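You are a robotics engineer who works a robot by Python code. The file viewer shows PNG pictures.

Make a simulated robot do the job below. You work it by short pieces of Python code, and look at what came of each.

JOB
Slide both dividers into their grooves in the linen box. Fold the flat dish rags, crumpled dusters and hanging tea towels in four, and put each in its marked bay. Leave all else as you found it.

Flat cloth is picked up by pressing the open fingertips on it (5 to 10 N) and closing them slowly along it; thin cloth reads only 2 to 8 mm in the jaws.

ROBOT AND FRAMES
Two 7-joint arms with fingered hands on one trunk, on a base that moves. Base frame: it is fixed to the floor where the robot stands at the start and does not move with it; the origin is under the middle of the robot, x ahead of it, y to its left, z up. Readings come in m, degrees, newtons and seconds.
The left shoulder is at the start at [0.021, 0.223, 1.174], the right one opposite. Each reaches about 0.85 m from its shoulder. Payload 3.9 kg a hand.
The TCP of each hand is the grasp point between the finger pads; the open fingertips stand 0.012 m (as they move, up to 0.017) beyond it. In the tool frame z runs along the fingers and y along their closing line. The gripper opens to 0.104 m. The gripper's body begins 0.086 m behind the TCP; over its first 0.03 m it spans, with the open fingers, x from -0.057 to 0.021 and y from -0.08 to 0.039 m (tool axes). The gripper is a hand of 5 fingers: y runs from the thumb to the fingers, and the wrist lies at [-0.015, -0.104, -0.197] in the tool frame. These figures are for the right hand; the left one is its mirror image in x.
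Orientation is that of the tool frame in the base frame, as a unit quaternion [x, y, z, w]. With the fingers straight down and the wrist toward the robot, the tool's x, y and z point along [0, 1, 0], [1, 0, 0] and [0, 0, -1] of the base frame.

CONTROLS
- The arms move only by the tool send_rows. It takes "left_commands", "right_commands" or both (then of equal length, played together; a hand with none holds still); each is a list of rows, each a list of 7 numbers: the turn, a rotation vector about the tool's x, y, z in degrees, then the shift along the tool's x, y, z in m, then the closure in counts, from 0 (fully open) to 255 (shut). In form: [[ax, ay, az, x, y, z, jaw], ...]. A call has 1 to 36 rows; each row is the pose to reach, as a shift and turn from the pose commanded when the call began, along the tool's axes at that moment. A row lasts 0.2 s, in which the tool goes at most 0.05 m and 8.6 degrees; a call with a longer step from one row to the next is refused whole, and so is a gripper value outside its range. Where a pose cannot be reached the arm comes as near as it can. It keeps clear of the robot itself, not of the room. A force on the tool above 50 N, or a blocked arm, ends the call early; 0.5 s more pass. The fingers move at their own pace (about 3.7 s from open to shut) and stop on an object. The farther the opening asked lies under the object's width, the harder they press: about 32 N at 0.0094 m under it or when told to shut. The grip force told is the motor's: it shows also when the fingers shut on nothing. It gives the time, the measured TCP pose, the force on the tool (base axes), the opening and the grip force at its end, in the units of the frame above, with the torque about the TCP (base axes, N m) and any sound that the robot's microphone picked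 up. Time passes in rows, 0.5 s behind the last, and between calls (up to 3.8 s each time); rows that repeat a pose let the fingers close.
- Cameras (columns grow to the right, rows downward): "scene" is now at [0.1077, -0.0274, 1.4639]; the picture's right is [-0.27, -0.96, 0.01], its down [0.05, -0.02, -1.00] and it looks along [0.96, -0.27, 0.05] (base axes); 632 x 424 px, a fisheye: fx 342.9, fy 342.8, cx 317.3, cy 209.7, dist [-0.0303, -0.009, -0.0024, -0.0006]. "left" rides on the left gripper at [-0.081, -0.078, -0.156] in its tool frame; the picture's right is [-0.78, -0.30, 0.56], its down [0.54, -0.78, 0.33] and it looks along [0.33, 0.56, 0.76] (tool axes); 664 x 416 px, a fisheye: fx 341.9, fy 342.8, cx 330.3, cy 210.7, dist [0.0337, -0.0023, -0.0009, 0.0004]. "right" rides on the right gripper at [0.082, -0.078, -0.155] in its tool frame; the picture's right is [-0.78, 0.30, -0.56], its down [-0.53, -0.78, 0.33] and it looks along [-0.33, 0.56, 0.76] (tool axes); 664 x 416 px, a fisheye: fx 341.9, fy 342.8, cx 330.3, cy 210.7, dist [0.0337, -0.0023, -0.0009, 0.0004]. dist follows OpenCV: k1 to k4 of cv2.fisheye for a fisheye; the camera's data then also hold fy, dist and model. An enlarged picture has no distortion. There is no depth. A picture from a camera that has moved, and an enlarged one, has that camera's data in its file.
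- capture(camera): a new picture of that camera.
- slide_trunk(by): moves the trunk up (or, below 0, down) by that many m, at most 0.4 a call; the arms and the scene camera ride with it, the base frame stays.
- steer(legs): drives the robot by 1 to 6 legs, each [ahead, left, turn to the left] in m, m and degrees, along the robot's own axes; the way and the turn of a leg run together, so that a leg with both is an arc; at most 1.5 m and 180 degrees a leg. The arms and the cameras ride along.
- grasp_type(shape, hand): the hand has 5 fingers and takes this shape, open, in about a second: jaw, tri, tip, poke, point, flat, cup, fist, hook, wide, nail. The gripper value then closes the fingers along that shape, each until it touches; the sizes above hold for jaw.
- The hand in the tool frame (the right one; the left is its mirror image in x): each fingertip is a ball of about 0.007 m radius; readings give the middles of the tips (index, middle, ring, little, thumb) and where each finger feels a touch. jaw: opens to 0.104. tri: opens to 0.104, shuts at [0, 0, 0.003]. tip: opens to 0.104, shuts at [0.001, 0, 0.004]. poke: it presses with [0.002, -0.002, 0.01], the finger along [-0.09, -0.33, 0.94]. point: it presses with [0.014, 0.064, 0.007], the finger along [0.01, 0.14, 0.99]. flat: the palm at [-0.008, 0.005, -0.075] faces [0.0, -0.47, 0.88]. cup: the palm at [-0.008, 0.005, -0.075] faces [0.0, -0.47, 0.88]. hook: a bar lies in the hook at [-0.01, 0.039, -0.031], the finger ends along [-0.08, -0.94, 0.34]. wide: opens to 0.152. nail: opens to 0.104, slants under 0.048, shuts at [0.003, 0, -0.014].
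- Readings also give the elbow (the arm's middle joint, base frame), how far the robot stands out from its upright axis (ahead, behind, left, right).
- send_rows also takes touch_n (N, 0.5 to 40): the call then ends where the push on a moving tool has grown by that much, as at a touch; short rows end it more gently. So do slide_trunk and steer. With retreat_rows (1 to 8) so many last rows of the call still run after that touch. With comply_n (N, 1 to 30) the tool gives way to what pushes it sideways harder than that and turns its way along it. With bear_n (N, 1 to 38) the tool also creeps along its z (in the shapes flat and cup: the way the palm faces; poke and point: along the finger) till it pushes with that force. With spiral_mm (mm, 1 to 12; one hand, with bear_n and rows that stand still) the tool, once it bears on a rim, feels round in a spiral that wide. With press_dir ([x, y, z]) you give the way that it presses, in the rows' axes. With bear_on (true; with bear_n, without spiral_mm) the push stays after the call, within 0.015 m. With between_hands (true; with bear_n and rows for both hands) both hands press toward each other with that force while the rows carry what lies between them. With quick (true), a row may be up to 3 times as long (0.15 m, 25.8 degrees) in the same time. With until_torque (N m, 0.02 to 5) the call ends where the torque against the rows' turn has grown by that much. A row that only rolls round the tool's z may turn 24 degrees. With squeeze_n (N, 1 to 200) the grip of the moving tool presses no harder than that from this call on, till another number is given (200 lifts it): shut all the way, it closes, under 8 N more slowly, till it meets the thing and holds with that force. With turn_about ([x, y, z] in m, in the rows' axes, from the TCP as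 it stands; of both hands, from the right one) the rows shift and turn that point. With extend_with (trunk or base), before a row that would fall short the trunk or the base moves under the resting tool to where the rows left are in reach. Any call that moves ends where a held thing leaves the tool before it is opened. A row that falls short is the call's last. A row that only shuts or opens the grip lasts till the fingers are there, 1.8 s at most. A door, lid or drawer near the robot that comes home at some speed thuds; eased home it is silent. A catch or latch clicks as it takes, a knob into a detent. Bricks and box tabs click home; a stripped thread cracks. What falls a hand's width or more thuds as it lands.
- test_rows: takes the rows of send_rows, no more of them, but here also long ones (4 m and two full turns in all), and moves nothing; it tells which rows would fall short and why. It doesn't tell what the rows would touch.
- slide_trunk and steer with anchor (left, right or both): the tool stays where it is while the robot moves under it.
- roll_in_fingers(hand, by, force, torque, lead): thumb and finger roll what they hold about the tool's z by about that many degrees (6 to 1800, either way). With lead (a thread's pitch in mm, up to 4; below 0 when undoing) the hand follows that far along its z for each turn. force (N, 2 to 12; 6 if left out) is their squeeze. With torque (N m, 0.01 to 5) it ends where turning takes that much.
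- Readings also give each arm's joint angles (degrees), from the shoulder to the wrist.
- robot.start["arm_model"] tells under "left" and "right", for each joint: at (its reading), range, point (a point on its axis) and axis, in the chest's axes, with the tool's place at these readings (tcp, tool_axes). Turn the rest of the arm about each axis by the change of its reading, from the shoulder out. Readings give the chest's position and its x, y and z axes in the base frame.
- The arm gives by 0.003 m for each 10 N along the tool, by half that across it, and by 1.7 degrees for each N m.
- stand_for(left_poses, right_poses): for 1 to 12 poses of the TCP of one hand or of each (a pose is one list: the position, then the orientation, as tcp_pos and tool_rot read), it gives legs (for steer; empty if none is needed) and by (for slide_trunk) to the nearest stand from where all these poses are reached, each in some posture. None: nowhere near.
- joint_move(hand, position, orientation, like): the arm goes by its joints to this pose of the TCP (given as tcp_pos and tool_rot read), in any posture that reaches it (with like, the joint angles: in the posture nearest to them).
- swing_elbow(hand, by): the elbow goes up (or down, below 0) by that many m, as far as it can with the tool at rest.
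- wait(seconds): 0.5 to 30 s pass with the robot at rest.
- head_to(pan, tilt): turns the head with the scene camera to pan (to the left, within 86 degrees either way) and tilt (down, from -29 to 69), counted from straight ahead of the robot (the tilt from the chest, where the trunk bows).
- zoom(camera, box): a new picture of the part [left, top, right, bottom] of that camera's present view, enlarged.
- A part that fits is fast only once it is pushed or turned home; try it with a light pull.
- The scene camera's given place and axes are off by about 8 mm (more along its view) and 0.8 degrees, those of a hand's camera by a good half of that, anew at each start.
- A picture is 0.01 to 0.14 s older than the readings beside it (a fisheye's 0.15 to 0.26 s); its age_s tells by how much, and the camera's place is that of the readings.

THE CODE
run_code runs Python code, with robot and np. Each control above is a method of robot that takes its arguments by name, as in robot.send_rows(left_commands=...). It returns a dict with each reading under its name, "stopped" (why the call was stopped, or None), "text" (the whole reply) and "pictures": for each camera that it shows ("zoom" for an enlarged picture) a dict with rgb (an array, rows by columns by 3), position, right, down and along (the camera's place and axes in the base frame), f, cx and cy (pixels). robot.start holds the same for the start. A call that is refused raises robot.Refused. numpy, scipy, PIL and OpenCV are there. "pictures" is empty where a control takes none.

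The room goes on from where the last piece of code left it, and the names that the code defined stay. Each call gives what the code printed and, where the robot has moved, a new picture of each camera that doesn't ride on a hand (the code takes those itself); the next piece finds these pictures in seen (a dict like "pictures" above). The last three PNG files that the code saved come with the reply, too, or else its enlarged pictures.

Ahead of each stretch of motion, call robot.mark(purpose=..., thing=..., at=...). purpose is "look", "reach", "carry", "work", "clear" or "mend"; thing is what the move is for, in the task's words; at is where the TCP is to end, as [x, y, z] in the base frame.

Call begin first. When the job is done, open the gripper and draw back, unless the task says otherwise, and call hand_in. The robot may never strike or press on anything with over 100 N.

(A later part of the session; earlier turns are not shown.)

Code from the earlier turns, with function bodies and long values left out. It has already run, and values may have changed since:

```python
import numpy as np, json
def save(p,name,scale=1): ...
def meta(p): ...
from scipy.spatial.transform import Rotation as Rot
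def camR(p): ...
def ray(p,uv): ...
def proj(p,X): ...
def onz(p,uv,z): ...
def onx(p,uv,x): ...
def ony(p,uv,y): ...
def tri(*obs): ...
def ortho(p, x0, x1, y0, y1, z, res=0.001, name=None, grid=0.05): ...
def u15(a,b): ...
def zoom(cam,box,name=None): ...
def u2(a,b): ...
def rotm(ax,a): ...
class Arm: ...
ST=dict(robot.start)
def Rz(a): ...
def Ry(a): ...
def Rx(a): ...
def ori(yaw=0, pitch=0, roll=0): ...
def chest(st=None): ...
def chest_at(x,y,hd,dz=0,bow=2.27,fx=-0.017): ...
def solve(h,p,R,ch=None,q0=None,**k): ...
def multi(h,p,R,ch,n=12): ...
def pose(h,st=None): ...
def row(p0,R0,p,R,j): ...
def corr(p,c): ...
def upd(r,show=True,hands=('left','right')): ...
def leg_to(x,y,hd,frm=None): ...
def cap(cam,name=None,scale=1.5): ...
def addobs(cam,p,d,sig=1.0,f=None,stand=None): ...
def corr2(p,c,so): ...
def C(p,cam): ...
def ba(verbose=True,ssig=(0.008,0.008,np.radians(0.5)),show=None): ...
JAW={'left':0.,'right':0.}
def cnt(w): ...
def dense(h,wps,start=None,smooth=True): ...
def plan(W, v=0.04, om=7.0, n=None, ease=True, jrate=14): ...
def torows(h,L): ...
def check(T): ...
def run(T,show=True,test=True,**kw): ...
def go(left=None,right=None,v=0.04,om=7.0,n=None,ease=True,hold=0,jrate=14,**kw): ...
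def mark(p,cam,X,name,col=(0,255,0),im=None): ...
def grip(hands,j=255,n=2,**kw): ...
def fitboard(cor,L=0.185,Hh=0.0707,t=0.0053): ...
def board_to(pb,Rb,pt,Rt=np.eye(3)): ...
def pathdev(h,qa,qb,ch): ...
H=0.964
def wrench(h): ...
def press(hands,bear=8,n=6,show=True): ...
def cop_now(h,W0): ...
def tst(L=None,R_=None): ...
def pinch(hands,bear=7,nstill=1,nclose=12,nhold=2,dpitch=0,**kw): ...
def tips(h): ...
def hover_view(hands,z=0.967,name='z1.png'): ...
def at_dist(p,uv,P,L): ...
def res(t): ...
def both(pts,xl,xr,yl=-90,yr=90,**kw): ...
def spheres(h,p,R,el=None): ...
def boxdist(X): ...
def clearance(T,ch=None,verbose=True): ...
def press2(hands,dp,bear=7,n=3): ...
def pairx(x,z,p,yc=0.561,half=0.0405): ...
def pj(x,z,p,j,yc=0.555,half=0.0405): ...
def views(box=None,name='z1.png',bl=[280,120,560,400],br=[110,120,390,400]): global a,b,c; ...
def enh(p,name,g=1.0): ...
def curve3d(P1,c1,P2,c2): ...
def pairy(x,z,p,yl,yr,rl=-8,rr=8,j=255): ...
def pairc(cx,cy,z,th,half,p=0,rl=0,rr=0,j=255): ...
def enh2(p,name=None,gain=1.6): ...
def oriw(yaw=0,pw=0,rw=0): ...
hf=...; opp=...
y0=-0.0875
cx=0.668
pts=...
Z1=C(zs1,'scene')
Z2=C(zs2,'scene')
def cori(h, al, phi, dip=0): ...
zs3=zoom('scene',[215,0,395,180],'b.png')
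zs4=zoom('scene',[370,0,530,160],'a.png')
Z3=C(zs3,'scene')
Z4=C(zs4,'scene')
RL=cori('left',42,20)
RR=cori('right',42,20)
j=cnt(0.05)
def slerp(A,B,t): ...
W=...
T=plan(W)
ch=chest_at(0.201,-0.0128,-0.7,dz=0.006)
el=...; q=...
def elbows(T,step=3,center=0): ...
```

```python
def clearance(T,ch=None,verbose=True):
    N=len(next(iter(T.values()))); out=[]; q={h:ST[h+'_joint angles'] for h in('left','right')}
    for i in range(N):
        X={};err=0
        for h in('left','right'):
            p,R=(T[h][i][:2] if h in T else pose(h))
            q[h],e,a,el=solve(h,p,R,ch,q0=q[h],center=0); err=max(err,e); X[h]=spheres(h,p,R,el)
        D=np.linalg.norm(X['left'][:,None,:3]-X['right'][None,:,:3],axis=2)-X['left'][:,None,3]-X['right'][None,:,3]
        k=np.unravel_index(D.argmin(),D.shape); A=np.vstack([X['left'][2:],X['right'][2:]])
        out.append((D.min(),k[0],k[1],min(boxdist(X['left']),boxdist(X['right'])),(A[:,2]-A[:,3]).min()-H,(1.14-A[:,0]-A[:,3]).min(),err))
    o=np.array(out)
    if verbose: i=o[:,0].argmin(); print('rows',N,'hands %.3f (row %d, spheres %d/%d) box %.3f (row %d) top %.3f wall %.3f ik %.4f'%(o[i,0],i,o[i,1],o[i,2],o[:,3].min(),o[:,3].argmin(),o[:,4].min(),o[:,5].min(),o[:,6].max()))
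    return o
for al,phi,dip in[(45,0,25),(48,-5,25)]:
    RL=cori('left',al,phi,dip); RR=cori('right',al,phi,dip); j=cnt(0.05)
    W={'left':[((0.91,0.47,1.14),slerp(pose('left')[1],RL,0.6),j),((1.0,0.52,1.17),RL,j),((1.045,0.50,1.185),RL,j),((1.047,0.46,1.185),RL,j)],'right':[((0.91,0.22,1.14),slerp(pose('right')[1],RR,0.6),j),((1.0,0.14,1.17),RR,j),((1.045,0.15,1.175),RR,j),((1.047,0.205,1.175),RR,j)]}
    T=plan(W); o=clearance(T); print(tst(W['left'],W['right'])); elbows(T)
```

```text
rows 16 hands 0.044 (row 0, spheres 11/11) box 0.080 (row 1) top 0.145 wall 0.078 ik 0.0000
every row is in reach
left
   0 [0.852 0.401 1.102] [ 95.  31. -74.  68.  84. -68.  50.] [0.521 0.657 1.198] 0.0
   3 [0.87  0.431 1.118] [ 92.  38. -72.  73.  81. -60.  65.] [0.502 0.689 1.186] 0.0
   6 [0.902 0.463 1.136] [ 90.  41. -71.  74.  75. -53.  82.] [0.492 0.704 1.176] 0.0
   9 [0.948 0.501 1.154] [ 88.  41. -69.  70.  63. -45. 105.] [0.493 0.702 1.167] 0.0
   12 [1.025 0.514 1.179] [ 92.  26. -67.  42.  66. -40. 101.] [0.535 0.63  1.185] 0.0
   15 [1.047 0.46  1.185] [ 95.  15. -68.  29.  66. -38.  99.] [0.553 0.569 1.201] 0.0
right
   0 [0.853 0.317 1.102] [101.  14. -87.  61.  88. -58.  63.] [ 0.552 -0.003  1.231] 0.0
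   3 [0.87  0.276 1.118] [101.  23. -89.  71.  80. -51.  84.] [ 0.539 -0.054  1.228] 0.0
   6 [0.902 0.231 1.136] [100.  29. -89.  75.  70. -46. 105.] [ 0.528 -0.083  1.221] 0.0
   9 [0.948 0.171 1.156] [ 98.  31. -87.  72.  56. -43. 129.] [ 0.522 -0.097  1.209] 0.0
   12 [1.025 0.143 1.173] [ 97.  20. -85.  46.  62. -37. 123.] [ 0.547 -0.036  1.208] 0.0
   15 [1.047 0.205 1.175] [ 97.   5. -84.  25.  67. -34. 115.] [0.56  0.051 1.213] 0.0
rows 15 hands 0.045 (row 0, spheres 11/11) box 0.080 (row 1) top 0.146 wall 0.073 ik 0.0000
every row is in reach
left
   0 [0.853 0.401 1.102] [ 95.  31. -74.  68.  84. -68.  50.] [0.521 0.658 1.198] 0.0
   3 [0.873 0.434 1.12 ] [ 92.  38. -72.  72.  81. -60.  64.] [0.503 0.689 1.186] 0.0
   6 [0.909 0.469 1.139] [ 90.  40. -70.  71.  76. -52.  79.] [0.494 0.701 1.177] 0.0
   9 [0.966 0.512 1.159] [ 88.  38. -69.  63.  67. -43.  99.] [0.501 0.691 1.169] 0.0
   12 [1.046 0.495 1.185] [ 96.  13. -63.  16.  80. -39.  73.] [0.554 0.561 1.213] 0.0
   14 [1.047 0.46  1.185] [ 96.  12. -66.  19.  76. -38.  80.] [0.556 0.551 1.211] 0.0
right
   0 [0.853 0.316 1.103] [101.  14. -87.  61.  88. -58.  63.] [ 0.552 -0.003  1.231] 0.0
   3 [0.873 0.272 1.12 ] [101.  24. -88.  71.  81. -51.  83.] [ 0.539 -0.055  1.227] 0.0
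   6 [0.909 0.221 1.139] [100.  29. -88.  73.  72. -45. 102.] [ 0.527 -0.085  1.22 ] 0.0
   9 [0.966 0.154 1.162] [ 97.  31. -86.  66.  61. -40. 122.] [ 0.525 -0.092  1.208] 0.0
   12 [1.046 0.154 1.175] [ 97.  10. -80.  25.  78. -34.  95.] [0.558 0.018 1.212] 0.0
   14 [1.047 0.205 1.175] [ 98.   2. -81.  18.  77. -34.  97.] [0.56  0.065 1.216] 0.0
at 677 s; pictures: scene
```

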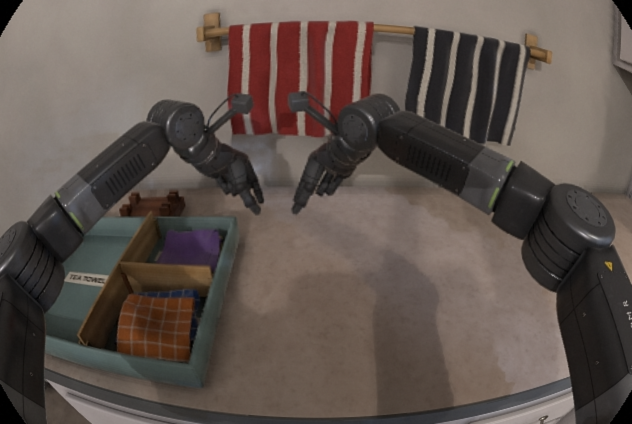

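```python
al,phi,dip=45,0,23
RL=cori('left',al,phi,dip); RR=cori('right',al,phi,dip); j=cnt(0.045)
W={'left':[((0.91,0.47,1.14),slerp(pose('left')[1],RL,0.6),j),((1.0,0.515,1.175),RL,j)],'right':[((0.91,0.22,1.14),slerp(pose('right')[1],RR,0.6),j),((1.0,0.15,1.17),RR,j)]}
T=plan(W); o=clearance(T); r=run(T)
a=zoom('left',[180,60,560,360],'a.png'); c=zoom('right',[100,60,480,360],'c.png'); b=zoom('scene',[200,60,420,200],'b.png')
```

```text
rows 13 hands 0.045 (row 0, spheres 11/11) box 0.079 (row 1) top 0.145 wall 0.125 ik 0.0000
t 680.4 stopped: None base [0.2124, 0.2761, -0.0] chest [0.1942, 0.2782, 1.1808]
  left [1.0002 0.5143 1.1749] ypr [ 47.2 -16.  -73.4] F [-0.1, 0.2, 0.8] M [-0.01, 0.1, -0.04] w 0.0437 g 0.1 q [88.0, 33.1, -66.1, 56.7, 57.7, -40.3, 111.3] el [0.514, 0.665, 1.168]
  right [1.0001 0.1493 1.1702] ypr [-47.2 -16.   73.5] F [-1.5, -0.5, 0.4] M [0.02, 0.08, -0.06] w 0.0444 g 0.1 q [94.9, 25.6, -83.0, 59.5, 49.8, -39.5, 135.0] el [0.535, -0.068, 1.198]
  | left joints allow a turn about the tool's z of: [80.0, -40.0]
  | right joints allow a turn about the tool's z of: [50.0, -100.0]
at 680 s; pictures: scene, a.png, c.png, b.png
```

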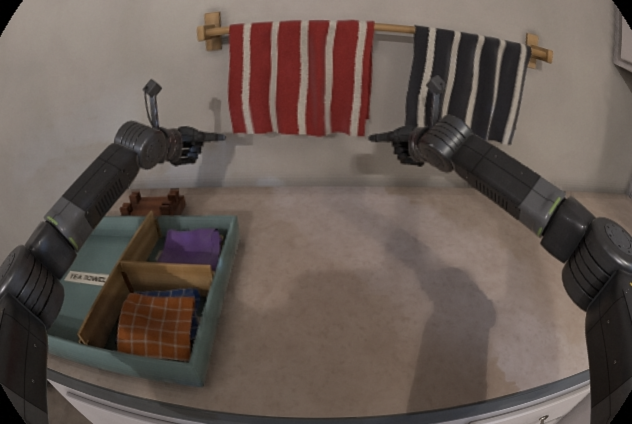

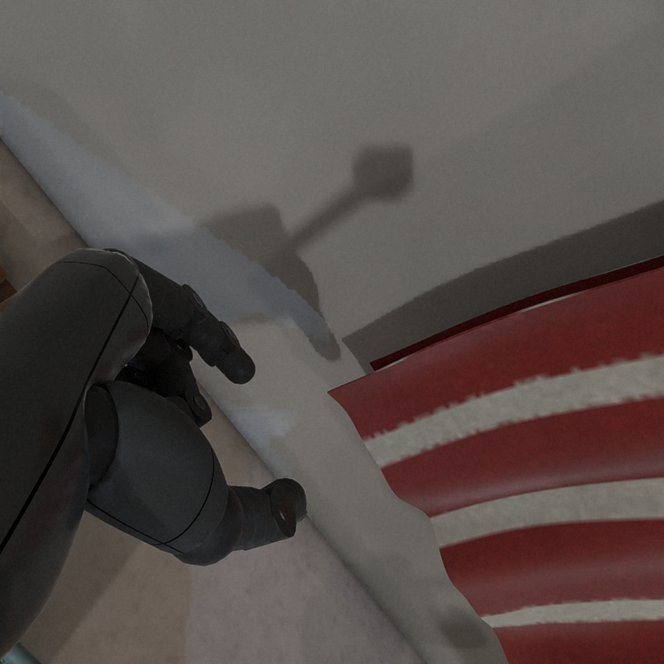

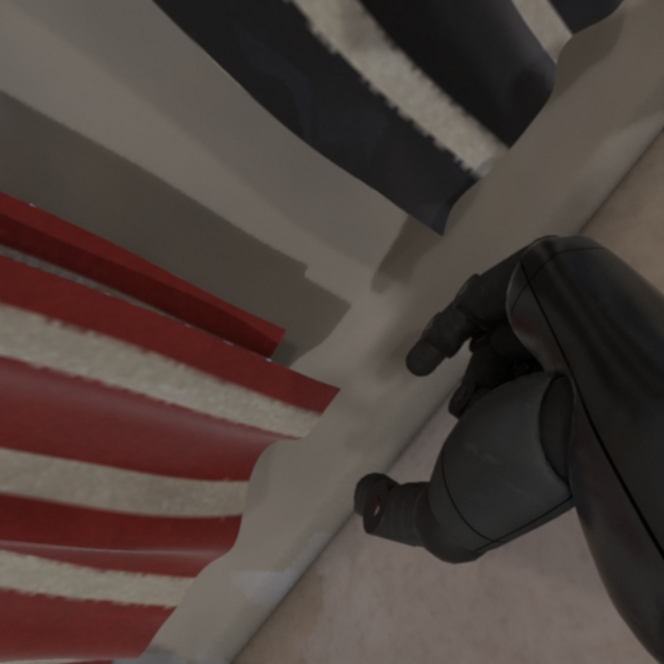

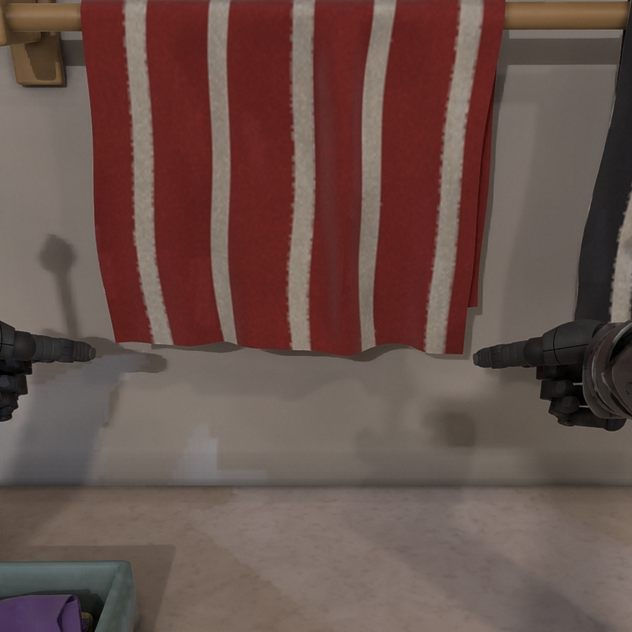

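```python
B=C(b,'scene');A=C(a,'left');Rr=C(c,'right')
print('front L',tri((B,(115,342)),(A,(328,392))))
print('front R',tri((B,(462,353)),(Rr,(339,388))))
print('back R',tri((B,(477,307)),(Rr,(285,331))))
print('stripeL outer',tri((B,(153,343)),(A,(364,441))),'inner',tri((B,(174,345)),(A,(383,467))))
print('stripeR outer',tri((B,(445,353)),(Rr,(322,414))),'inner',tri((B,(425,351)),(Rr,(303,437))))
print('blackBL',tri((Z1,(71,526)),(Rr,(443,235))))
fl=cap('left','l.png',2); fr=cap('right','r.png',2)
```

```text
front L (array([1.0654, 0.487 , 1.1611]), [0.0003, 0.0003])
front R (array([1.0701, 0.1805, 1.1499]), [0.0013, 0.0013])
back R (array([1.0837, 0.1686, 1.1878]), [0.0019, 0.0019])
stripeL outer (array([1.0652, 0.4534, 1.1603]), [0.0001, 0.0001]) inner (array([1.0655, 0.4348, 1.1589]), [0.0005, 0.0005])
stripeR outer (array([1.0661, 0.1962, 1.1515]), [0.0014, 0.0014]) inner (array([1.0669, 0.2134, 1.1525]), [0.0007, 0.0007])
blackBL (array([1.056 , 0.0849, 1.1681]), [0.0001, 0.0001])
at 680 s; pictures: l.png, r.png
```

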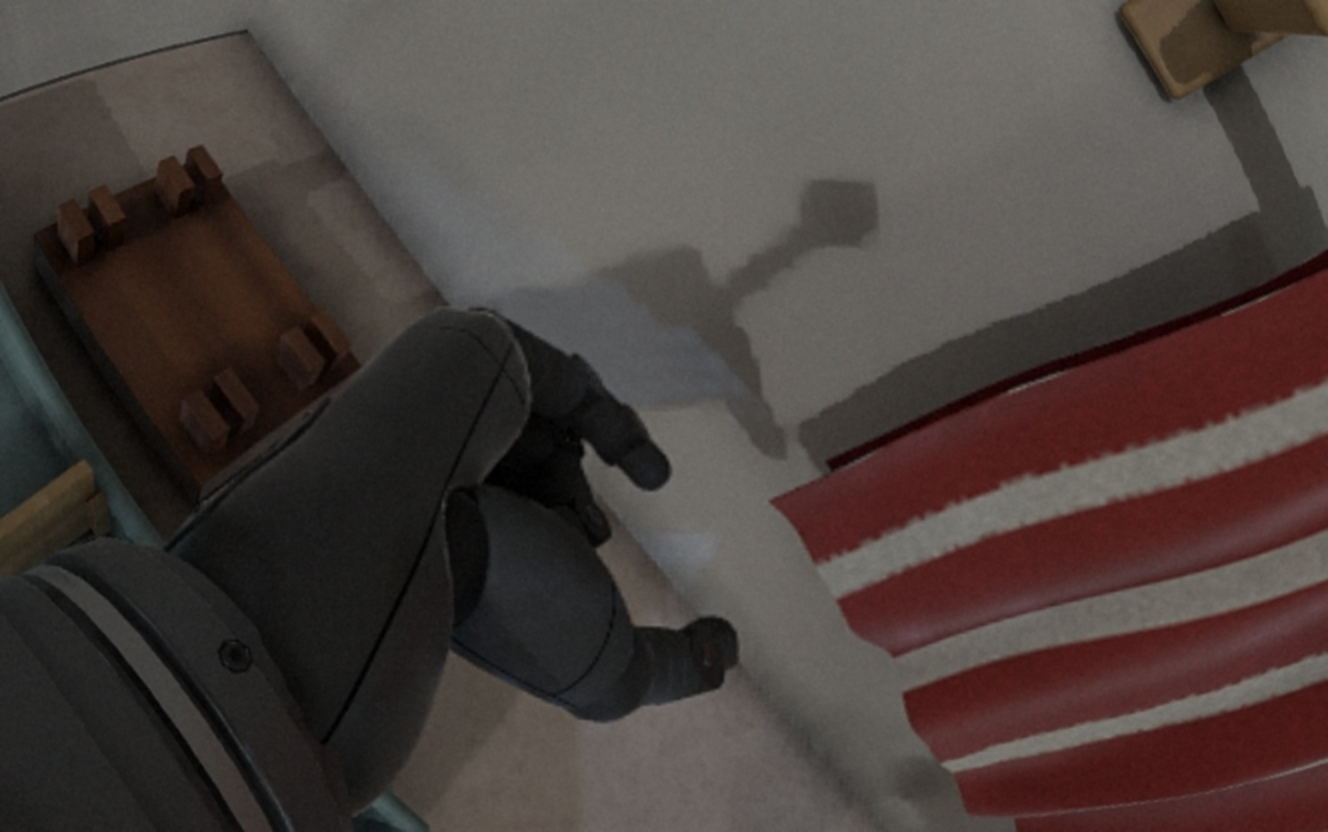

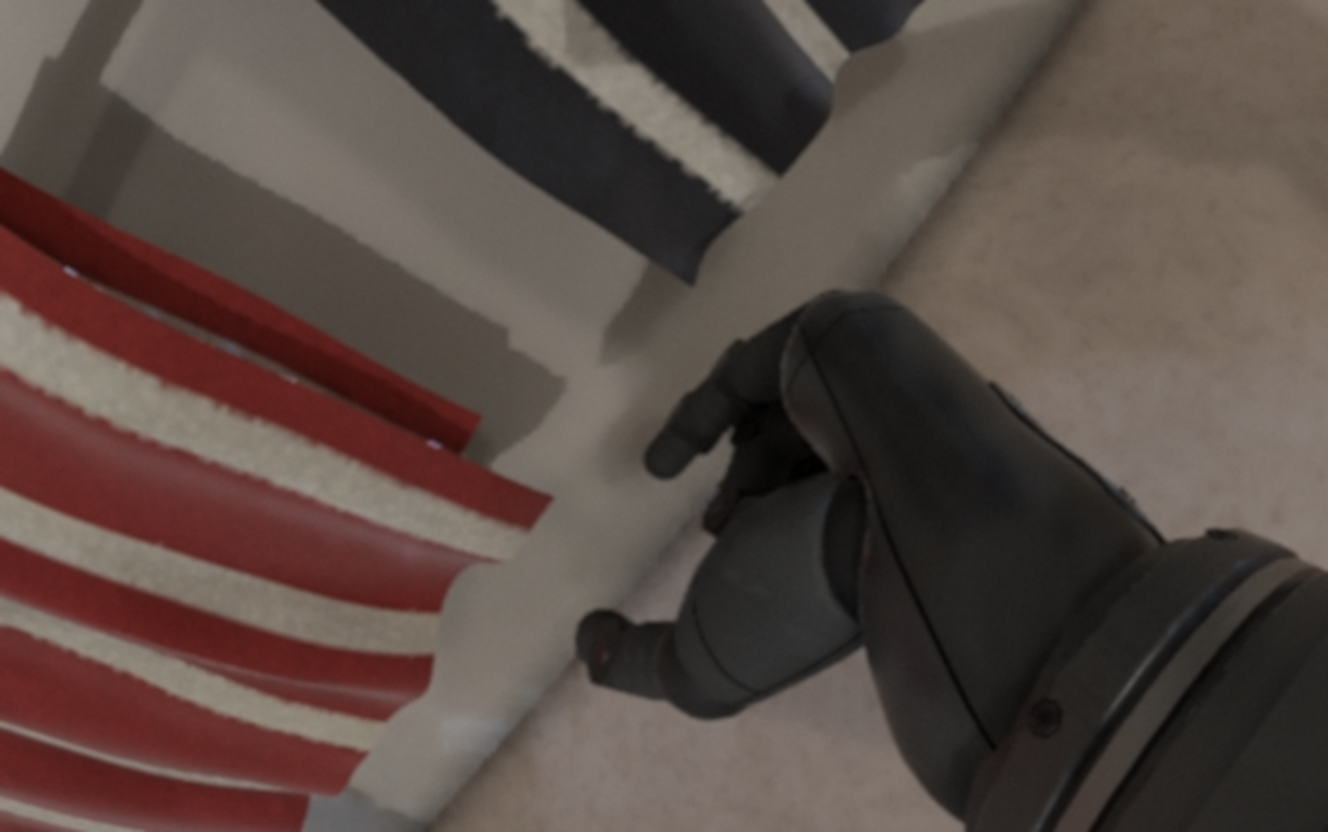

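```python
for y in(0.475,0.485,0.495): print('backL',ony(A,(371,361),y))
j=cnt(0.05)
GL=np.array([1.058,0.458,1.179]); GR=np.array([1.060,0.210,1.170])
W={'left':[((1.042,0.505,1.176),RL,j),((1.058,0.487,1.177),RL,j),(GL,RL,j)],'right':[((1.042,0.160,1.168),RR,j),((1.060,0.18,1.168),RR,j),(GR,RR,j)]}
T=plan(W,v=0.015); o=clearance(T); print(tst(W['left'],W['right'])); elbows(T)
print(robot.test_rows(**{h+'_commands':torows(h,T[h]) for h in T})['text'])
```

```text
backL [1.1109 0.475  1.1636]
backL [1.0867 0.485  1.1794]
backL [1.0626 0.495  1.1951]
rows 9 hands 0.208 (row 8, spheres 1/1) box 0.082 (row 0) top 0.158 wall 0.065 ik 0.0015
right hand would fall short: row 3 (row 3: the arm is stretched; short by 0.019 m and 0.0 degrees; the last pose is in reach with the trunk moved by -0.05 m; with extend_with the robot looks for a place from which the rows are in reach)
left
   0 [1.007 0.514 1.175] [ 88.  31. -66.  53.  59. -40. 109.] [0.522 0.658 1.169] 0.0
   3 [1.042 0.505 1.176] [ 91.  21. -65.  34.  66. -36.  96.] [0.545 0.604 1.184] 0.0
   6 [1.058 0.476 1.178] [ 94.  12. -63.  20.  70. -34.  88.] [0.557 0.553 1.2  ] 0.0
   8 [1.058 0.458 1.179] [ 94.  11. -65.  21.  68. -34.  92.] [0.558 0.547 1.2  ] 0.0
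right
   0 [1.007 0.15  1.17 ] [ 95.  24. -83.  56.  51. -38. 133.] [ 0.541 -0.06   1.197] 0.0
   3 [1.042 0.16  1.168] [ 95.  14. -82.  37.  60. -33. 120.] [ 0.556 -0.004  1.2  ] 0.0
   6 [1.06  0.192 1.168] [ 96.  -0. -77.  13.  70. -30. 102.] [0.56  0.077 1.207] 0.0
   8 [1.06 0.21 1.17] [ 97.  -5. -76.   7.  71. -29. 100.] [0.557 0.102 1.211] 0.0015
right hand would fall short: row 9 (row 9: the arm is stretched; short by 0.007 m and 0.0 degrees; the last pose is in reach with the trunk moved by -0.05 m; with extend_with the robot looks for a place from which the rows are in reach)
left fingertips at the last pose, as now bent (base frame): [[1.079, 0.477, 1.17], [1.021, 0.49, 1.186], [1.007, 0.493, 1.174], [0.998, 0.497, 1.166], [1.04, 0.435, 1.187]]
right fingertips at the last pose, as now bent (base frame): [[1.082, 0.192, 1.161], [1.023, 0.18, 1.176], [1.01, 0.176, 1.164], [1.0, 0.172, 1.155], [1.042, 0.234, 1.178]]
at 680 s; pictures: scene
```

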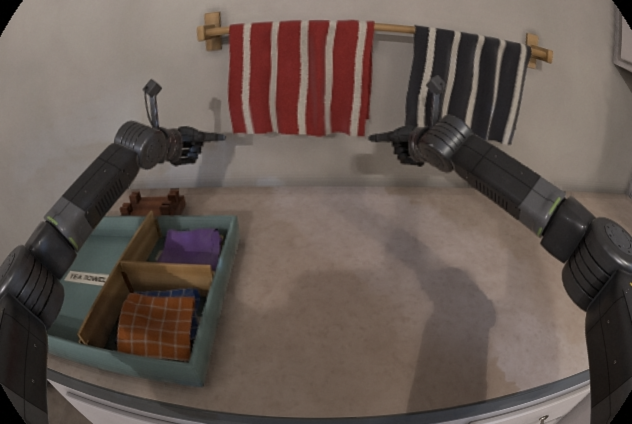

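```python
for al,phi,dip in[(45,0,17),(43,0,16),(45,3,14),(42,3,14)]:
    RL=cori('left',45,0,20); RR=cori('right',al,phi,dip)
    W={'left':[((1.042,0.505,1.176),RL,j),((1.058,0.487,1.177),RL,j),(GL,RL,j)],'right':[((1.042,0.160,1.168),RR,j),((1.059,0.18,1.168),RR,j),(GR-[0.001,0,0],RR,j)]}
    T=plan(W,v=0.015); print(al,phi,dip); o=clearance(T); elbows({'right':T['right']},9)
    print(robot.test_rows(**{h+'_commands':torows(h,T[h]) for h in T})['text'])
```

```text
45 0 17
rows 9 hands 0.208 (row 8, spheres 1/1) box 0.080 (row 0) top 0.155 wall 0.066 ik 0.0000
right
   0 [1.007 0.15  1.17 ] [ 94.  25. -83.  57.  49. -37. 135.] [ 0.54  -0.062  1.195] 0.0
   8 [1.059 0.21  1.17 ] [ 94.   4. -83.  25.  55. -25. 123.] [0.562 0.056 1.195] 0.0
every row is in reach
left fingertips at the last pose, as now bent (base frame): [[1.08, 0.477, 1.171], [1.021, 0.49, 1.184], [1.008, 0.493, 1.171], [0.998, 0.497, 1.163], [1.039, 0.435, 1.186]]
right fingertips at the last pose, as now bent (base frame): [[1.082, 0.192, 1.163], [1.022, 0.18, 1.172], [1.01, 0.176, 1.159], [1.001, 0.172, 1.149], [1.041, 0.234, 1.176]]
43 0 16
rows 9 hands 0.207 (row 8, spheres 1/1) box 0.080 (row 0) top 0.155 wall 0.067 ik 0.0000
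right
   0 [1.007 0.15  1.17 ] [ 94.  25. -83.  58.  48. -38. 136.] [ 0.54  -0.061  1.194] 0.0
   8 [1.059 0.21  1.17 ] [ 94.   4. -84.  27.  47. -26. 132.] [0.562 0.054 1.193] 0.0
every row is in reach
left fingertips at the last pose, as now bent (base frame): [[1.08, 0.477, 1.171], [1.021, 0.49, 1.184], [1.008, 0.493, 1.171], [0.998, 0.497, 1.163], [1.039, 0.435, 1.186]]
right fingertips at the last pose, as now bent (base frame): [[1.081, 0.191, 1.164], [1.021, 0.181, 1.172], [1.009, 0.178, 1.159], [1.0, 0.174, 1.149], [1.041, 0.234, 1.175]]
45 3 14
rows 9 hands 0.208 (row 8, spheres 1/1) box 0.080 (row 0) top 0.150 wall 0.067 ik 0.0000
right
   0 [1.007 0.15  1.17 ] [ 94.  25. -83.  58.  47. -37. 137.] [ 0.54  -0.063  1.193] 0.0
   8 [1.059 0.21  1.17 ] [ 93.   5. -83.  28.  44. -23. 136.] [0.562 0.046 1.186] 0.0
every row is in reach
left fingertips at the last pose, as now bent (base frame): [[1.08, 0.477, 1.171], [1.021, 0.49, 1.184], [1.008, 0.493, 1.171], [0.998, 0.497, 1.163], [1.039, 0.435, 1.186]]
right fingertips at the last pose, as now bent (base frame): [[1.082, 0.192, 1.163], [1.021, 0.18, 1.169], [1.01, 0.178, 1.155], [1.001, 0.174, 1.144], [1.041, 0.234, 1.176]]
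42 3 14
rows 9 hands 0.207 (row 8, spheres 1/1) box 0.080 (row 0) top 0.151 wall 0.067 ik 0.0000
right
   0 [1.007 0.15  1.17 ] [ 94.  25. -83.  58.  46. -38. 138.] [ 0.54  -0.062  1.193] 0.0
   8 [1.059 0.21  1.17 ] [ 93.   5. -83.  30.  37. -26. 143.] [0.562 0.049 1.186] 0.0
every row is in reach
left fingertips at the last pose, as now bent (base frame): [[1.08, 0.477, 1.171], [1.021, 0.49, 1.184], [1.008, 0.493, 1.171], [0.998, 0.497, 1.163], [1.039, 0.435, 1.186]]
right fingertips at the last pose, as now bent (base frame): [[1.081, 0.191, 1.163], [1.02, 0.182, 1.169], [1.008, 0.18, 1.155], [0.999, 0.177, 1.145], [1.042, 0.235, 1.176]]
at 680 s; pictures: scene
```

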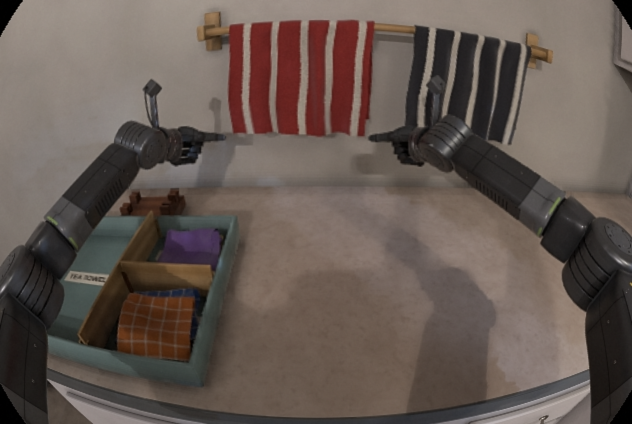

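```python
RL=cori('left',45,0,20); RR=cori('right',45,0,17); GR=np.array([1.059,0.210,1.171])
W={'left':[((1.042,0.502,1.176),RL,j),((1.058,0.487,1.177),RL,j),(GL,RL,j)],'right':[((1.040,0.172,1.168),RR,j),((1.059,0.184,1.169),RR,j),(GR,RR,j)]}
T=plan(W,v=0.012)
robot.mark(purpose='reach',thing='red tea towel, lower corners',at=GR.tolist())
r=run(T)
views([200,90,420,180],bl=[260,150,440,330],br=[220,150,400,330])
```

```text
t 683.6 stopped: None base [0.2124, 0.2761, -0.0] chest [0.1945, 0.2783, 1.1808]
  left [1.0571 0.4591 1.1789] ypr [ 46.9 -14.  -75.8] F [0.0, 0.6, 0.6] M [-0.01, 0.07, -0.1] w 0.0493 g 0.0 q [91.6, 14.4, -64.2, 28.6, 61.1, -31.3, 99.0] el [0.552, 0.566, 1.187]
  right [1.0584 0.2101 1.171 ] ypr [-46.4 -12.   77.6] F [-1.7, -0.9, 0.3] M [0.03, 0.08, -0.01] w 0.049 g 0.0 q [93.9, 4.1, -80.7, 25.9, 52.3, -26.3, 123.7] el [0.559, 0.052, 1.194]
  | left joints allow a turn about the tool's z of: [30.0, -10.0]
  | right joints allow a turn about the tool's z of: [10.0, -20.0]
at 684 s; pictures: scene, z1.png, b.png
```

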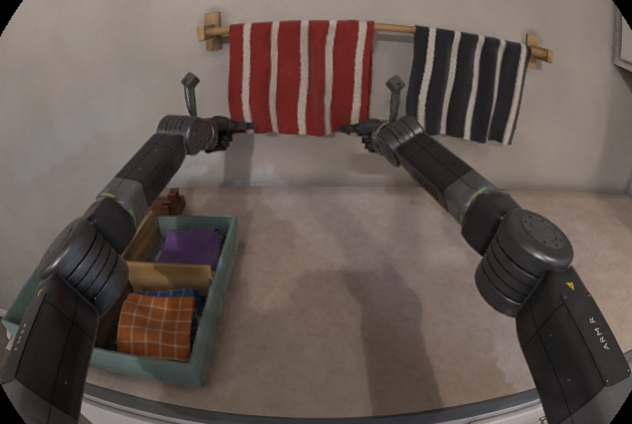

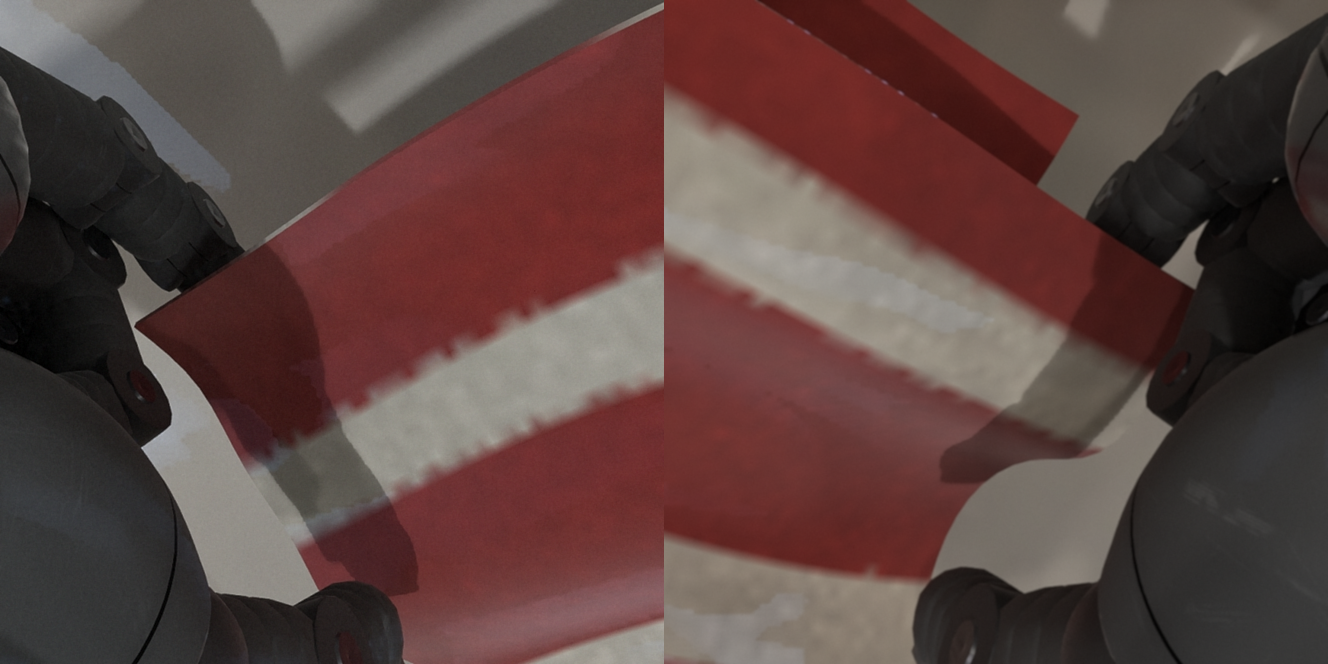

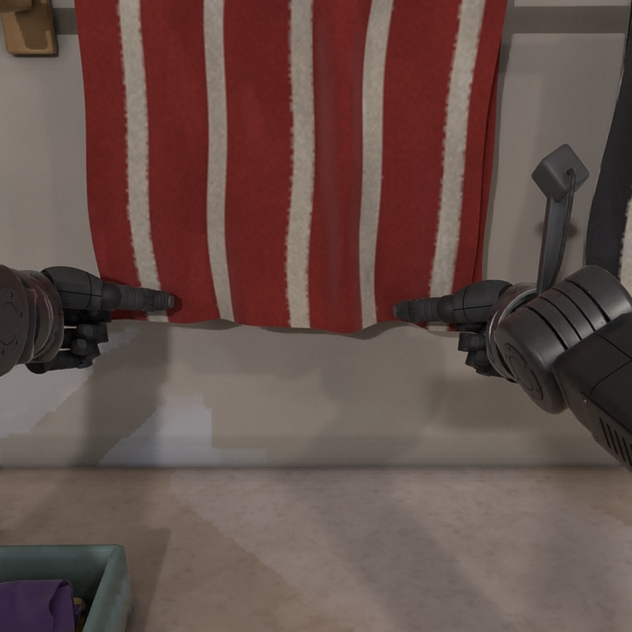

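```python
robot.mark(purpose='work',thing='red tea towel, take off the rail',at=GR.tolist())
js=list(np.linspace(JAW['left'],255,10)[1:])+[255]*2
r=upd(robot.send_rows(left_commands=[[0,0,0,0,0,0,float(x)] for x in js],right_commands=[[0,0,0,0,0,0,float(x)] for x in js],squeeze_n=10)); JAW['left']=JAW['right']=255
print(ST['left_fingertips'],ST['right_fingertips'])
views([200,90,420,180],bl=[260,150,440,330],br=[220,150,400,330])
```

```text
t 689.4 stopped: None base [0.2124, 0.2761, -0.0] chest [0.1946, 0.2783, 1.1808]
  left [1.0572 0.4588 1.1794] ypr [ 46.8 -14.  -75.8] F [0.0, 0.6, 0.5] M [-0.01, 0.05, -0.1] w 0.003 g 9.8 q [91.7, 14.4, -64.2, 28.6, 61.2, -31.3, 98.9] el [0.552, 0.565, 1.187]
  right [1.0586 0.2099 1.1707] ypr [-46.4 -12.   77.6] F [-1.7, -0.9, 0.3] M [0.03, 0.08, 0.0] w 0.0034 g 9.9 q [93.9, 4.1, -80.7, 25.8, 52.4, -26.3, 123.6] el [0.559, 0.052, 1.194]
  | left_mean force: [0.07, 0.54, 0.62]
  | right_mean force: [-1.47, -0.87, 0.36]
  | left joints allow a turn about the tool's z of: [30.0, -10.0]
  | right joints allow a turn about the tool's z of: [10.0, -20.0]
[[-0.0019, 0.0063, 0.0033], [0.0078, -0.002, -0.0591], [0.0247, -0.0046, -0.0657], [0.0374, -0.0046, -0.0717], [-0.0007, -0.0059, 0.002]] [[0.0012, 0.006, 0.0025], [-0.0085, -0.0037, -0.0557], [-0.0246, -0.0074, -0.0627], [-0.0361, -0.0072, -0.0687], [-0.0002, -0.0081, 0.0022]]
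at 690 s; pictures: scene, z1.png, b.png
```

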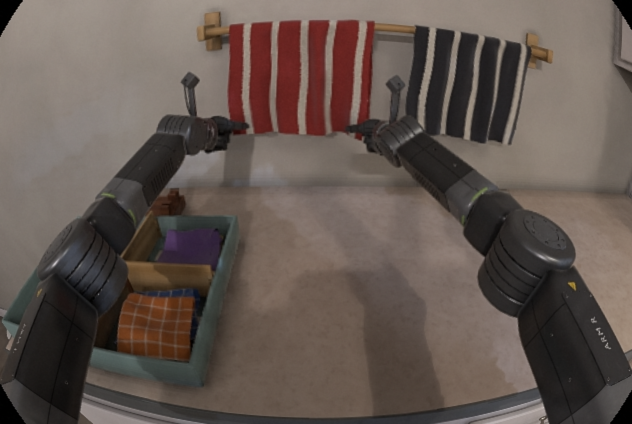

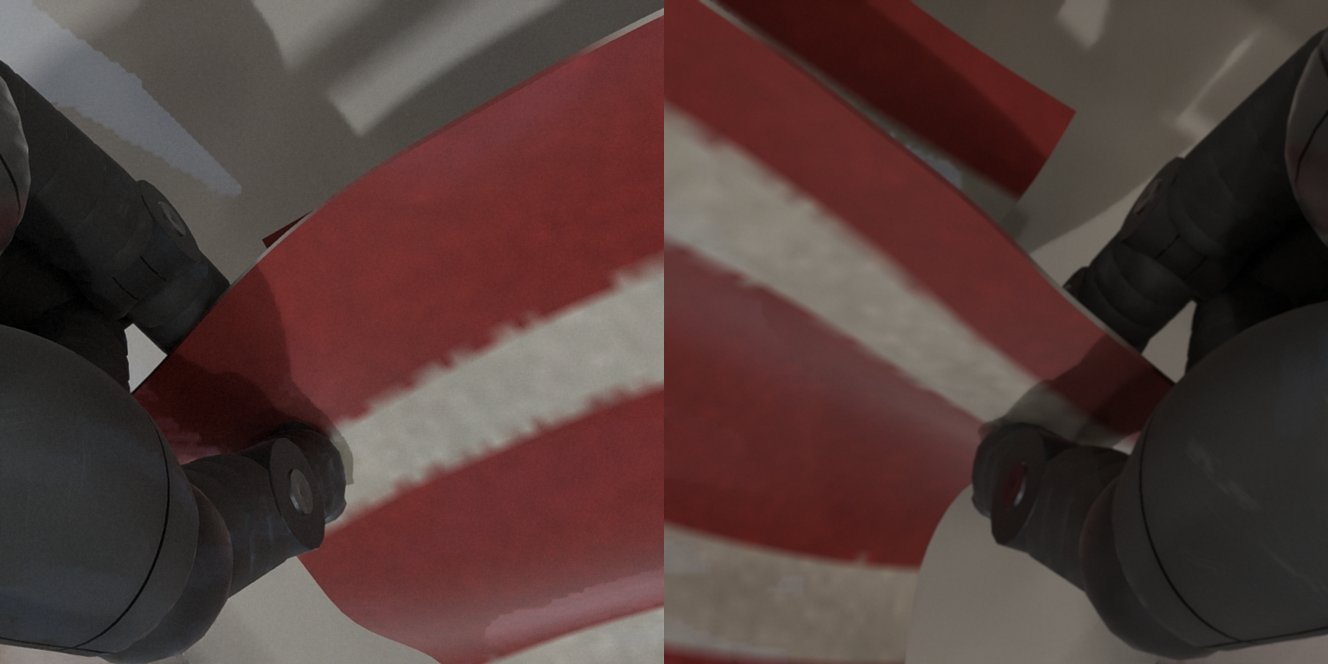

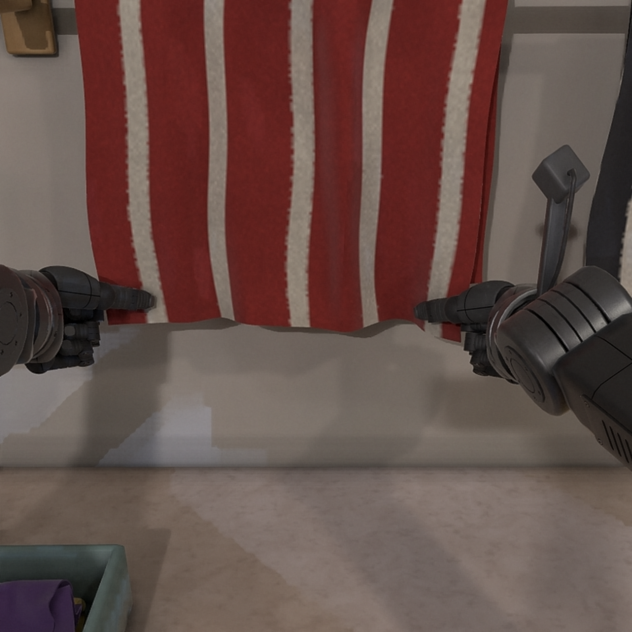

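```python
def tow(cx,cy,z,ps,half,dip,al=45,j=255):
    e=np.array([-np.sin(np.radians(ps)),np.cos(np.radians(ps)),0]); c0=np.array([cx,cy,z])
    return (c0+half*e,Rz(ps)@cori('left',al,0,dip),j),(c0-half*e,Rz(ps)@cori('right',al,0,dip),j)
def WP(P): return {'left':[p[0] for p in P],'right':[p[1] for p in P]}
P=[tow(0.93,0.325,1.185,1,0.128,32),tow(0.80,0.285,1.16,7,0.130,48)]
Pall=P+[tow(0.66,0.21,1.125,13,0.131,58),tow(0.555,0.15,1.015,12,0.131,60)]
Ta=plan(WP(Pall),v=0.025); clearance(Ta); elbows(Ta,4); print(tst(*WP(Pall).values()))
```

```text
rows 28 hands 0.209 (row 0, spheres 1/1) box -0.026 (row 25) top -0.017 wall 0.078 ik 0.1211
left
   0 [1.047 0.459 1.181] [ 91.  18. -66.  36.  58. -34. 105.] [0.551 0.585 1.182] 0.0
   4 [0.957 0.455 1.185] [ 90.  33. -68.  71.  52. -55. 126.] [0.517 0.667 1.178] 0.0
   8 [0.866 0.441 1.178] [ 92.  40. -67.  91.  56. -73. 138.] [0.495 0.701 1.185] 0.0
   12 [0.778 0.412 1.159] [ 93.  42. -67. 107.  61. -90. 154.] [0.49  0.706 1.191] 0.0
   16 [0.692 0.372 1.143] [  89.   36.  -61.  120.   65. -107.  171.] [0.509 0.68  1.176] 0.0001
   20 [0.618 0.331 1.118] [  83.   25.  -55.  131.   65. -114.  171.] [0.536 0.624 1.14 ] 0.0367
   24 [0.557 0.296 1.061] [  71.   12.  -58.  143.   54. -114.  171.] [0.538 0.557 1.071] 0.0919
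   27 [0.528 0.278 1.015] [  56.    4.  -61.  143.   34. -114.  171.] [0.504 0.506 0.994] 0.1211
right
   0 [1.047 0.21  1.173] [ 94.   8. -82.  34.  49. -30. 129.] [0.561 0.031 1.195] 0.0
   4 [0.958 0.201 1.184] [ 98.  24. -82.  68.  51. -52. 139.] [ 0.54  -0.06   1.212] 0.0
   8 [0.881 0.183 1.178] [100.  34. -80.  84.  63. -65. 138.] [ 0.515 -0.109  1.222] 0.0
   12 [0.811 0.154 1.159] [100.  43. -78.  96.  74. -72. 134.] [ 0.483 -0.154  1.22 ] 0.0
   16 [0.742 0.115 1.143] [100.  54. -76. 106.  83. -76. 130.] [ 0.44  -0.197  1.214] 0.0
   20 [0.677 0.075 1.118] [ 98.  66. -76. 117.  88. -77. 128.] [ 0.382 -0.236  1.202] 0.0
   24 [0.616 0.041 1.061] [ 93.  81. -78. 130.  87. -70. 126.] [ 0.305 -0.264  1.185] 0.0
   27 [0.582 0.022 1.015] [ 87.  90. -82. 136.  81. -63. 124.] [ 0.255 -0.271  1.182] 0.0
left hand would fall short: row 3, 4 (row 3: joint 6, 7 at its end (1 is at the shoulder); short by 0.046 m and 3.0 degrees; another posture of the arm reaches the last pose; with extend_with the robot looks for a place from which the rows are in reach)
at 692 s; pictures: scene
```

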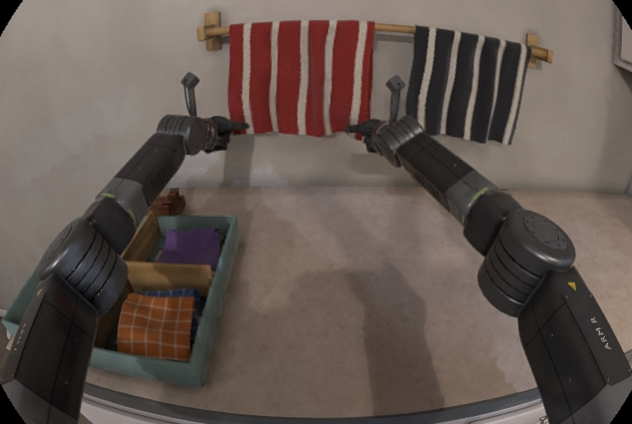

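```python
def tow(cx,cy,z,ps,half,dip,al=45,ar=None,j=255,dr=None):
    e=np.array([-np.sin(np.radians(ps)),np.cos(np.radians(ps)),0]); c0=np.array([cx,cy,z])
    return (c0+half*e,Rz(ps)@cori('left',al,0,dip),j),(c0-half*e,Rz(ps)@cori('right',al if ar is None else ar,0,dip if dr is None else dr),j)
for al4,d4 in[(75,50),(85,55),(70,65),(80,40)]:
    Pall=[tow(0.93,0.325,1.185,1,0.128,30,52,48),tow(0.80,0.285,1.16,7,0.130,42,64,50),tow(0.66,0.21,1.125,12,0.131,d4,al4-3,50,dr=55),tow(0.56,0.15,1.02,10,0.131,d4,al4,52,dr=60)]
    print(al4,d4); Ta=plan(WP(Pall),v=0.025); clearance(Ta); elbows({'left':Ta['left']},7); print(tst(*WP(Pall).values()))
```

```text
75 50
rows 27 hands 0.209 (row 0, spheres 1/1) box 0.045 (row 21) top -0.039 wall 0.078 ik 0.0699
left
   0 [1.046 0.459 1.181] [ 91.  18. -65.  36.  59. -34. 104.] [0.551 0.585 1.181] 0.0
   7 [0.884 0.446 1.181] [ 87.  43. -64.  87.  62. -58. 126.] [0.484 0.713 1.165] 0.0
   14 [0.726 0.389 1.149] [ 82.  54. -61. 120.  66. -67. 153.] [0.439 0.756 1.152] 0.0
   21 [0.594 0.316 1.099] [ 58.  40. -45. 143.  50. -90. 171.] [0.455 0.702 1.044] 0.0164
   26 [0.537 0.279 1.02 ] [ 40.  37. -57. 143.  25. -86. 171.] [0.407 0.687 0.972] 0.0699
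left hand would fall short: row 4 (row 4: joint 4, 7 at its end (1 is at the shoulder); short by 0.104 m and 3.0 degrees; no clear posture reaches the last pose from here; it does with the base 0.0 m ahead and 0.1 to the left; it does with the tool turned by [-23.0, -4.0, -19.0] degrees about the base axes; with extend_with the robot looks for a place from which the rows are in reach)
85 55
rows 27 hands 0.209 (row 0, spheres 1/1) box 0.039 (row 23) top -0.009 wall 0.078 ik 0.0494
left
   0 [1.046 0.459 1.181] [ 91.  18. -65.  36.  59. -34. 104.] [0.551 0.585 1.181] 0.0
   7 [0.884 0.446 1.181] [ 87.  43. -64.  87.  62. -58. 127.] [0.484 0.713 1.165] 0.0
   14 [0.726 0.389 1.149] [ 80.  55. -60. 118.  70. -64. 150.] [0.434 0.76  1.148] 0.0
   21 [0.594 0.316 1.099] [ 64.  55. -56. 142.  59. -61. 171.] [0.417 0.761 1.095] 0.0
   26 [0.537 0.279 1.02 ] [ 40.  47. -56. 143.  34. -64. 171.] [0.386 0.732 1.002] 0.0494
left hand would fall short: row 4 (row 4: joint 4, 7 at its end (1 is at the shoulder); short by 0.073 m and 2.0 degrees; the last pose is in reach with the trunk moved by 0.05 m; with extend_with the robot looks for a place from which the rows are in reach)
70 65
rows 27 hands 0.209 (row 0, spheres 1/1) box 0.009 (row 20) top -0.072 wall 0.078 ik 0.0275
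left
   0 [1.046 0.459 1.181] [ 91.  18. -65.  36.  59. -34. 104.] [0.551 0.585 1.181] 0.0
   7 [0.884 0.446 1.181] [ 87.  43. -64.  87.  62. -58. 126.] [0.484 0.714 1.165] 0.0
   14 [0.726 0.389 1.149] [ 84.  52. -61. 117.  72. -72. 153.] [0.448 0.749 1.159] 0.0
   21 [0.594 0.316 1.099] [  55.   24.  -31.  138.   60. -113.  171.] [0.484 0.625 1.008] 0.0
   26 [0.537 0.279 1.02 ] [  38.   23.  -42.  143.   42. -107.  170.] [0.425 0.617 0.939] 0.0275
left hand would fall short: row 4 (row 4: joint 4, 7 at its end (1 is at the shoulder); short by 0.039 m and 1.0 degrees; no clear posture reaches the last pose from here; it does with the base 0.0 m ahead and 0.1 to the left; it does with the tool turned by [-6.0, 3.0, -13.0] degrees about the base axes; with extend_with the robot looks for a place from which the rows are in reach)
80 40
rows 27 hands 0.209 (row 0, spheres 1/1) box 0.041 (row 23) top -0.018 wall 0.078 ik 0.0801
left
   0 [1.046 0.459 1.181] [ 91.  18. -65.  36.  59. -34. 104.] [0.551 0.585 1.181] 0.0
   7 [0.884 0.446 1.181] [ 87.  43. -64.  87.  62. -59. 127.] [0.485 0.713 1.166] 0.0
   14 [0.726 0.389 1.149] [ 80.  55. -61. 122.  62. -63. 152.] [0.431 0.762 1.146] 0.0
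   21 [0.594 0.316 1.099] [ 60.  51. -56. 143.  38. -71. 171.] [0.425 0.746 1.071] 0.0391
   26 [0.537 0.279 1.02 ] [ 40.  46. -66. 143.  11. -71. 171.] [0.388 0.724 0.993] 0.0783
left hand would fall short: row 4 (row 4: joint 4, 7 at its end (1 is at the shoulder); short by 0.126 m and 4.0 degrees; no clear posture reaches the last pose from here; it does with the base 0.0 m ahead and 0.1 to the left; it does with the tool turned by [-19.0, -3.0, -23.0] degrees about the base axes; with extend_with the robot looks for a place from which the rows are in reach)
at 692 s; pictures: scene
```

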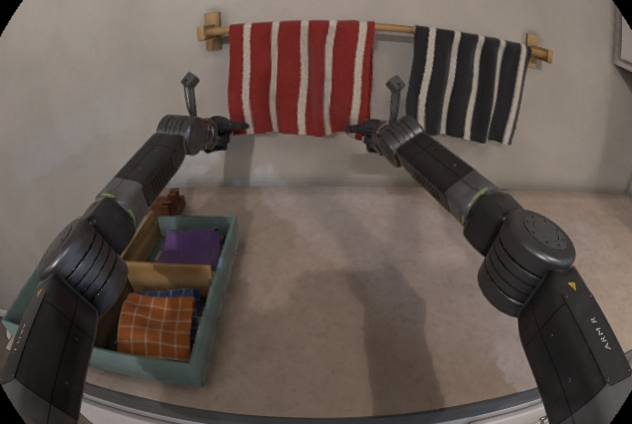

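```python
P=[tow(0.93,0.328,1.19,1,0.128,30,50,47),tow(0.76,0.30,1.175,8,0.131,46,60,50)]
T1=plan(WP(P),v=0.025); clearance(T1); elbows(T1,20); print(tst(*WP(P).values()))
qs={}
for h in T1:
    q=ST[h+'_joint angles']
    for p,R,_ in T1[h]: q,e,a_,el=solve(h,p,R,q0=q,center=0)
    qs[h]=q
ch=chest_at(0.21,0.146,0,dz=0.006)
for al4,ar4,d4 in[(62,55,58),(70,58,58),(70,58,70),(62,50,75)]:
    print(al4,ar4,d4)
    for h in T1:
        q=qs[h]
        for t in np.linspace(0,1,12):
            w=tow(0.76-0.2*t,0.17-0.015*t,1.175-0.155*t**1.5,8+2*t,0.131,46+(d4-46)*t,60+(al4-60)*t,50+(ar4-50)*t)[h=='right']; q,e,a_,el=solve(h,w[0],w[1],ch,q0=q,center=0)
        X=spheres(h,w[0],w[1],el); print('  ',h,np.round(q),el.round(3),round(e,4),'low',(X[:,2]-X[:,3]).min().round(3),'box',round(boxdist(X),3))
```

```text
rows 15 hands 0.210 (row 0, spheres 1/1) box 0.085 (row 3) top 0.161 wall 0.077 ik 0.0000
left
   0 [1.047 0.459 1.181] [ 91.  18. -65.  35.  59. -34. 104.] [0.551 0.585 1.181] 0.0
   14 [0.742 0.43  1.175] [ 88.  55. -61. 115.  70. -75. 148.] [0.437 0.76  1.173] 0.0
right
   0 [1.048 0.209 1.173] [ 94.   8. -82.  34.  49. -30. 129.] [0.561 0.03  1.195] 0.0
   14 [0.778 0.17  1.175] [100.  47. -76. 103.  76. -69. 136.] [ 0.47  -0.169  1.219] 0.0
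every row is in reach
62 55 58
   left [ 53.  77. -53. 143.  57. -69. 171.] [0.308 0.684 1.133] 0.1011 low 0.982 box 0.071
   right [ 85.  68. -82. 140.  70. -62. 151.] [ 0.371 -0.375  1.166] 0.0 low 0.988 box 0.416
70 58 58
   left [ 62.  85. -68. 143.  57. -50. 168.] [0.275 0.693 1.163] 0.0903 low 0.975 box 0.063
   right [ 84.  70. -82. 139.  72. -58. 147.] [ 0.362 -0.379  1.164] 0.0 low 0.986 box 0.417
70 58 70
   left [ 66.  81. -65. 143.  77. -56. 163.] [0.3   0.688 1.156] 0.0378 low 0.976 box 0.062
   right [ 87.  65. -80. 132.  87. -67. 144.] [ 0.387 -0.367  1.17 ] 0.0 low 0.987 box 0.417
62 50 75
   left [ 72.  73. -64. 143.  82. -72. 170.] [0.343 0.675 1.149] 0.0214 low 0.984 box 0.068
   right [ 92.  59. -82. 131.  88. -78. 151.] [ 0.419 -0.348  1.182] 0.0 low 0.996 box 0.413
at 692 s; pictures: scene
```

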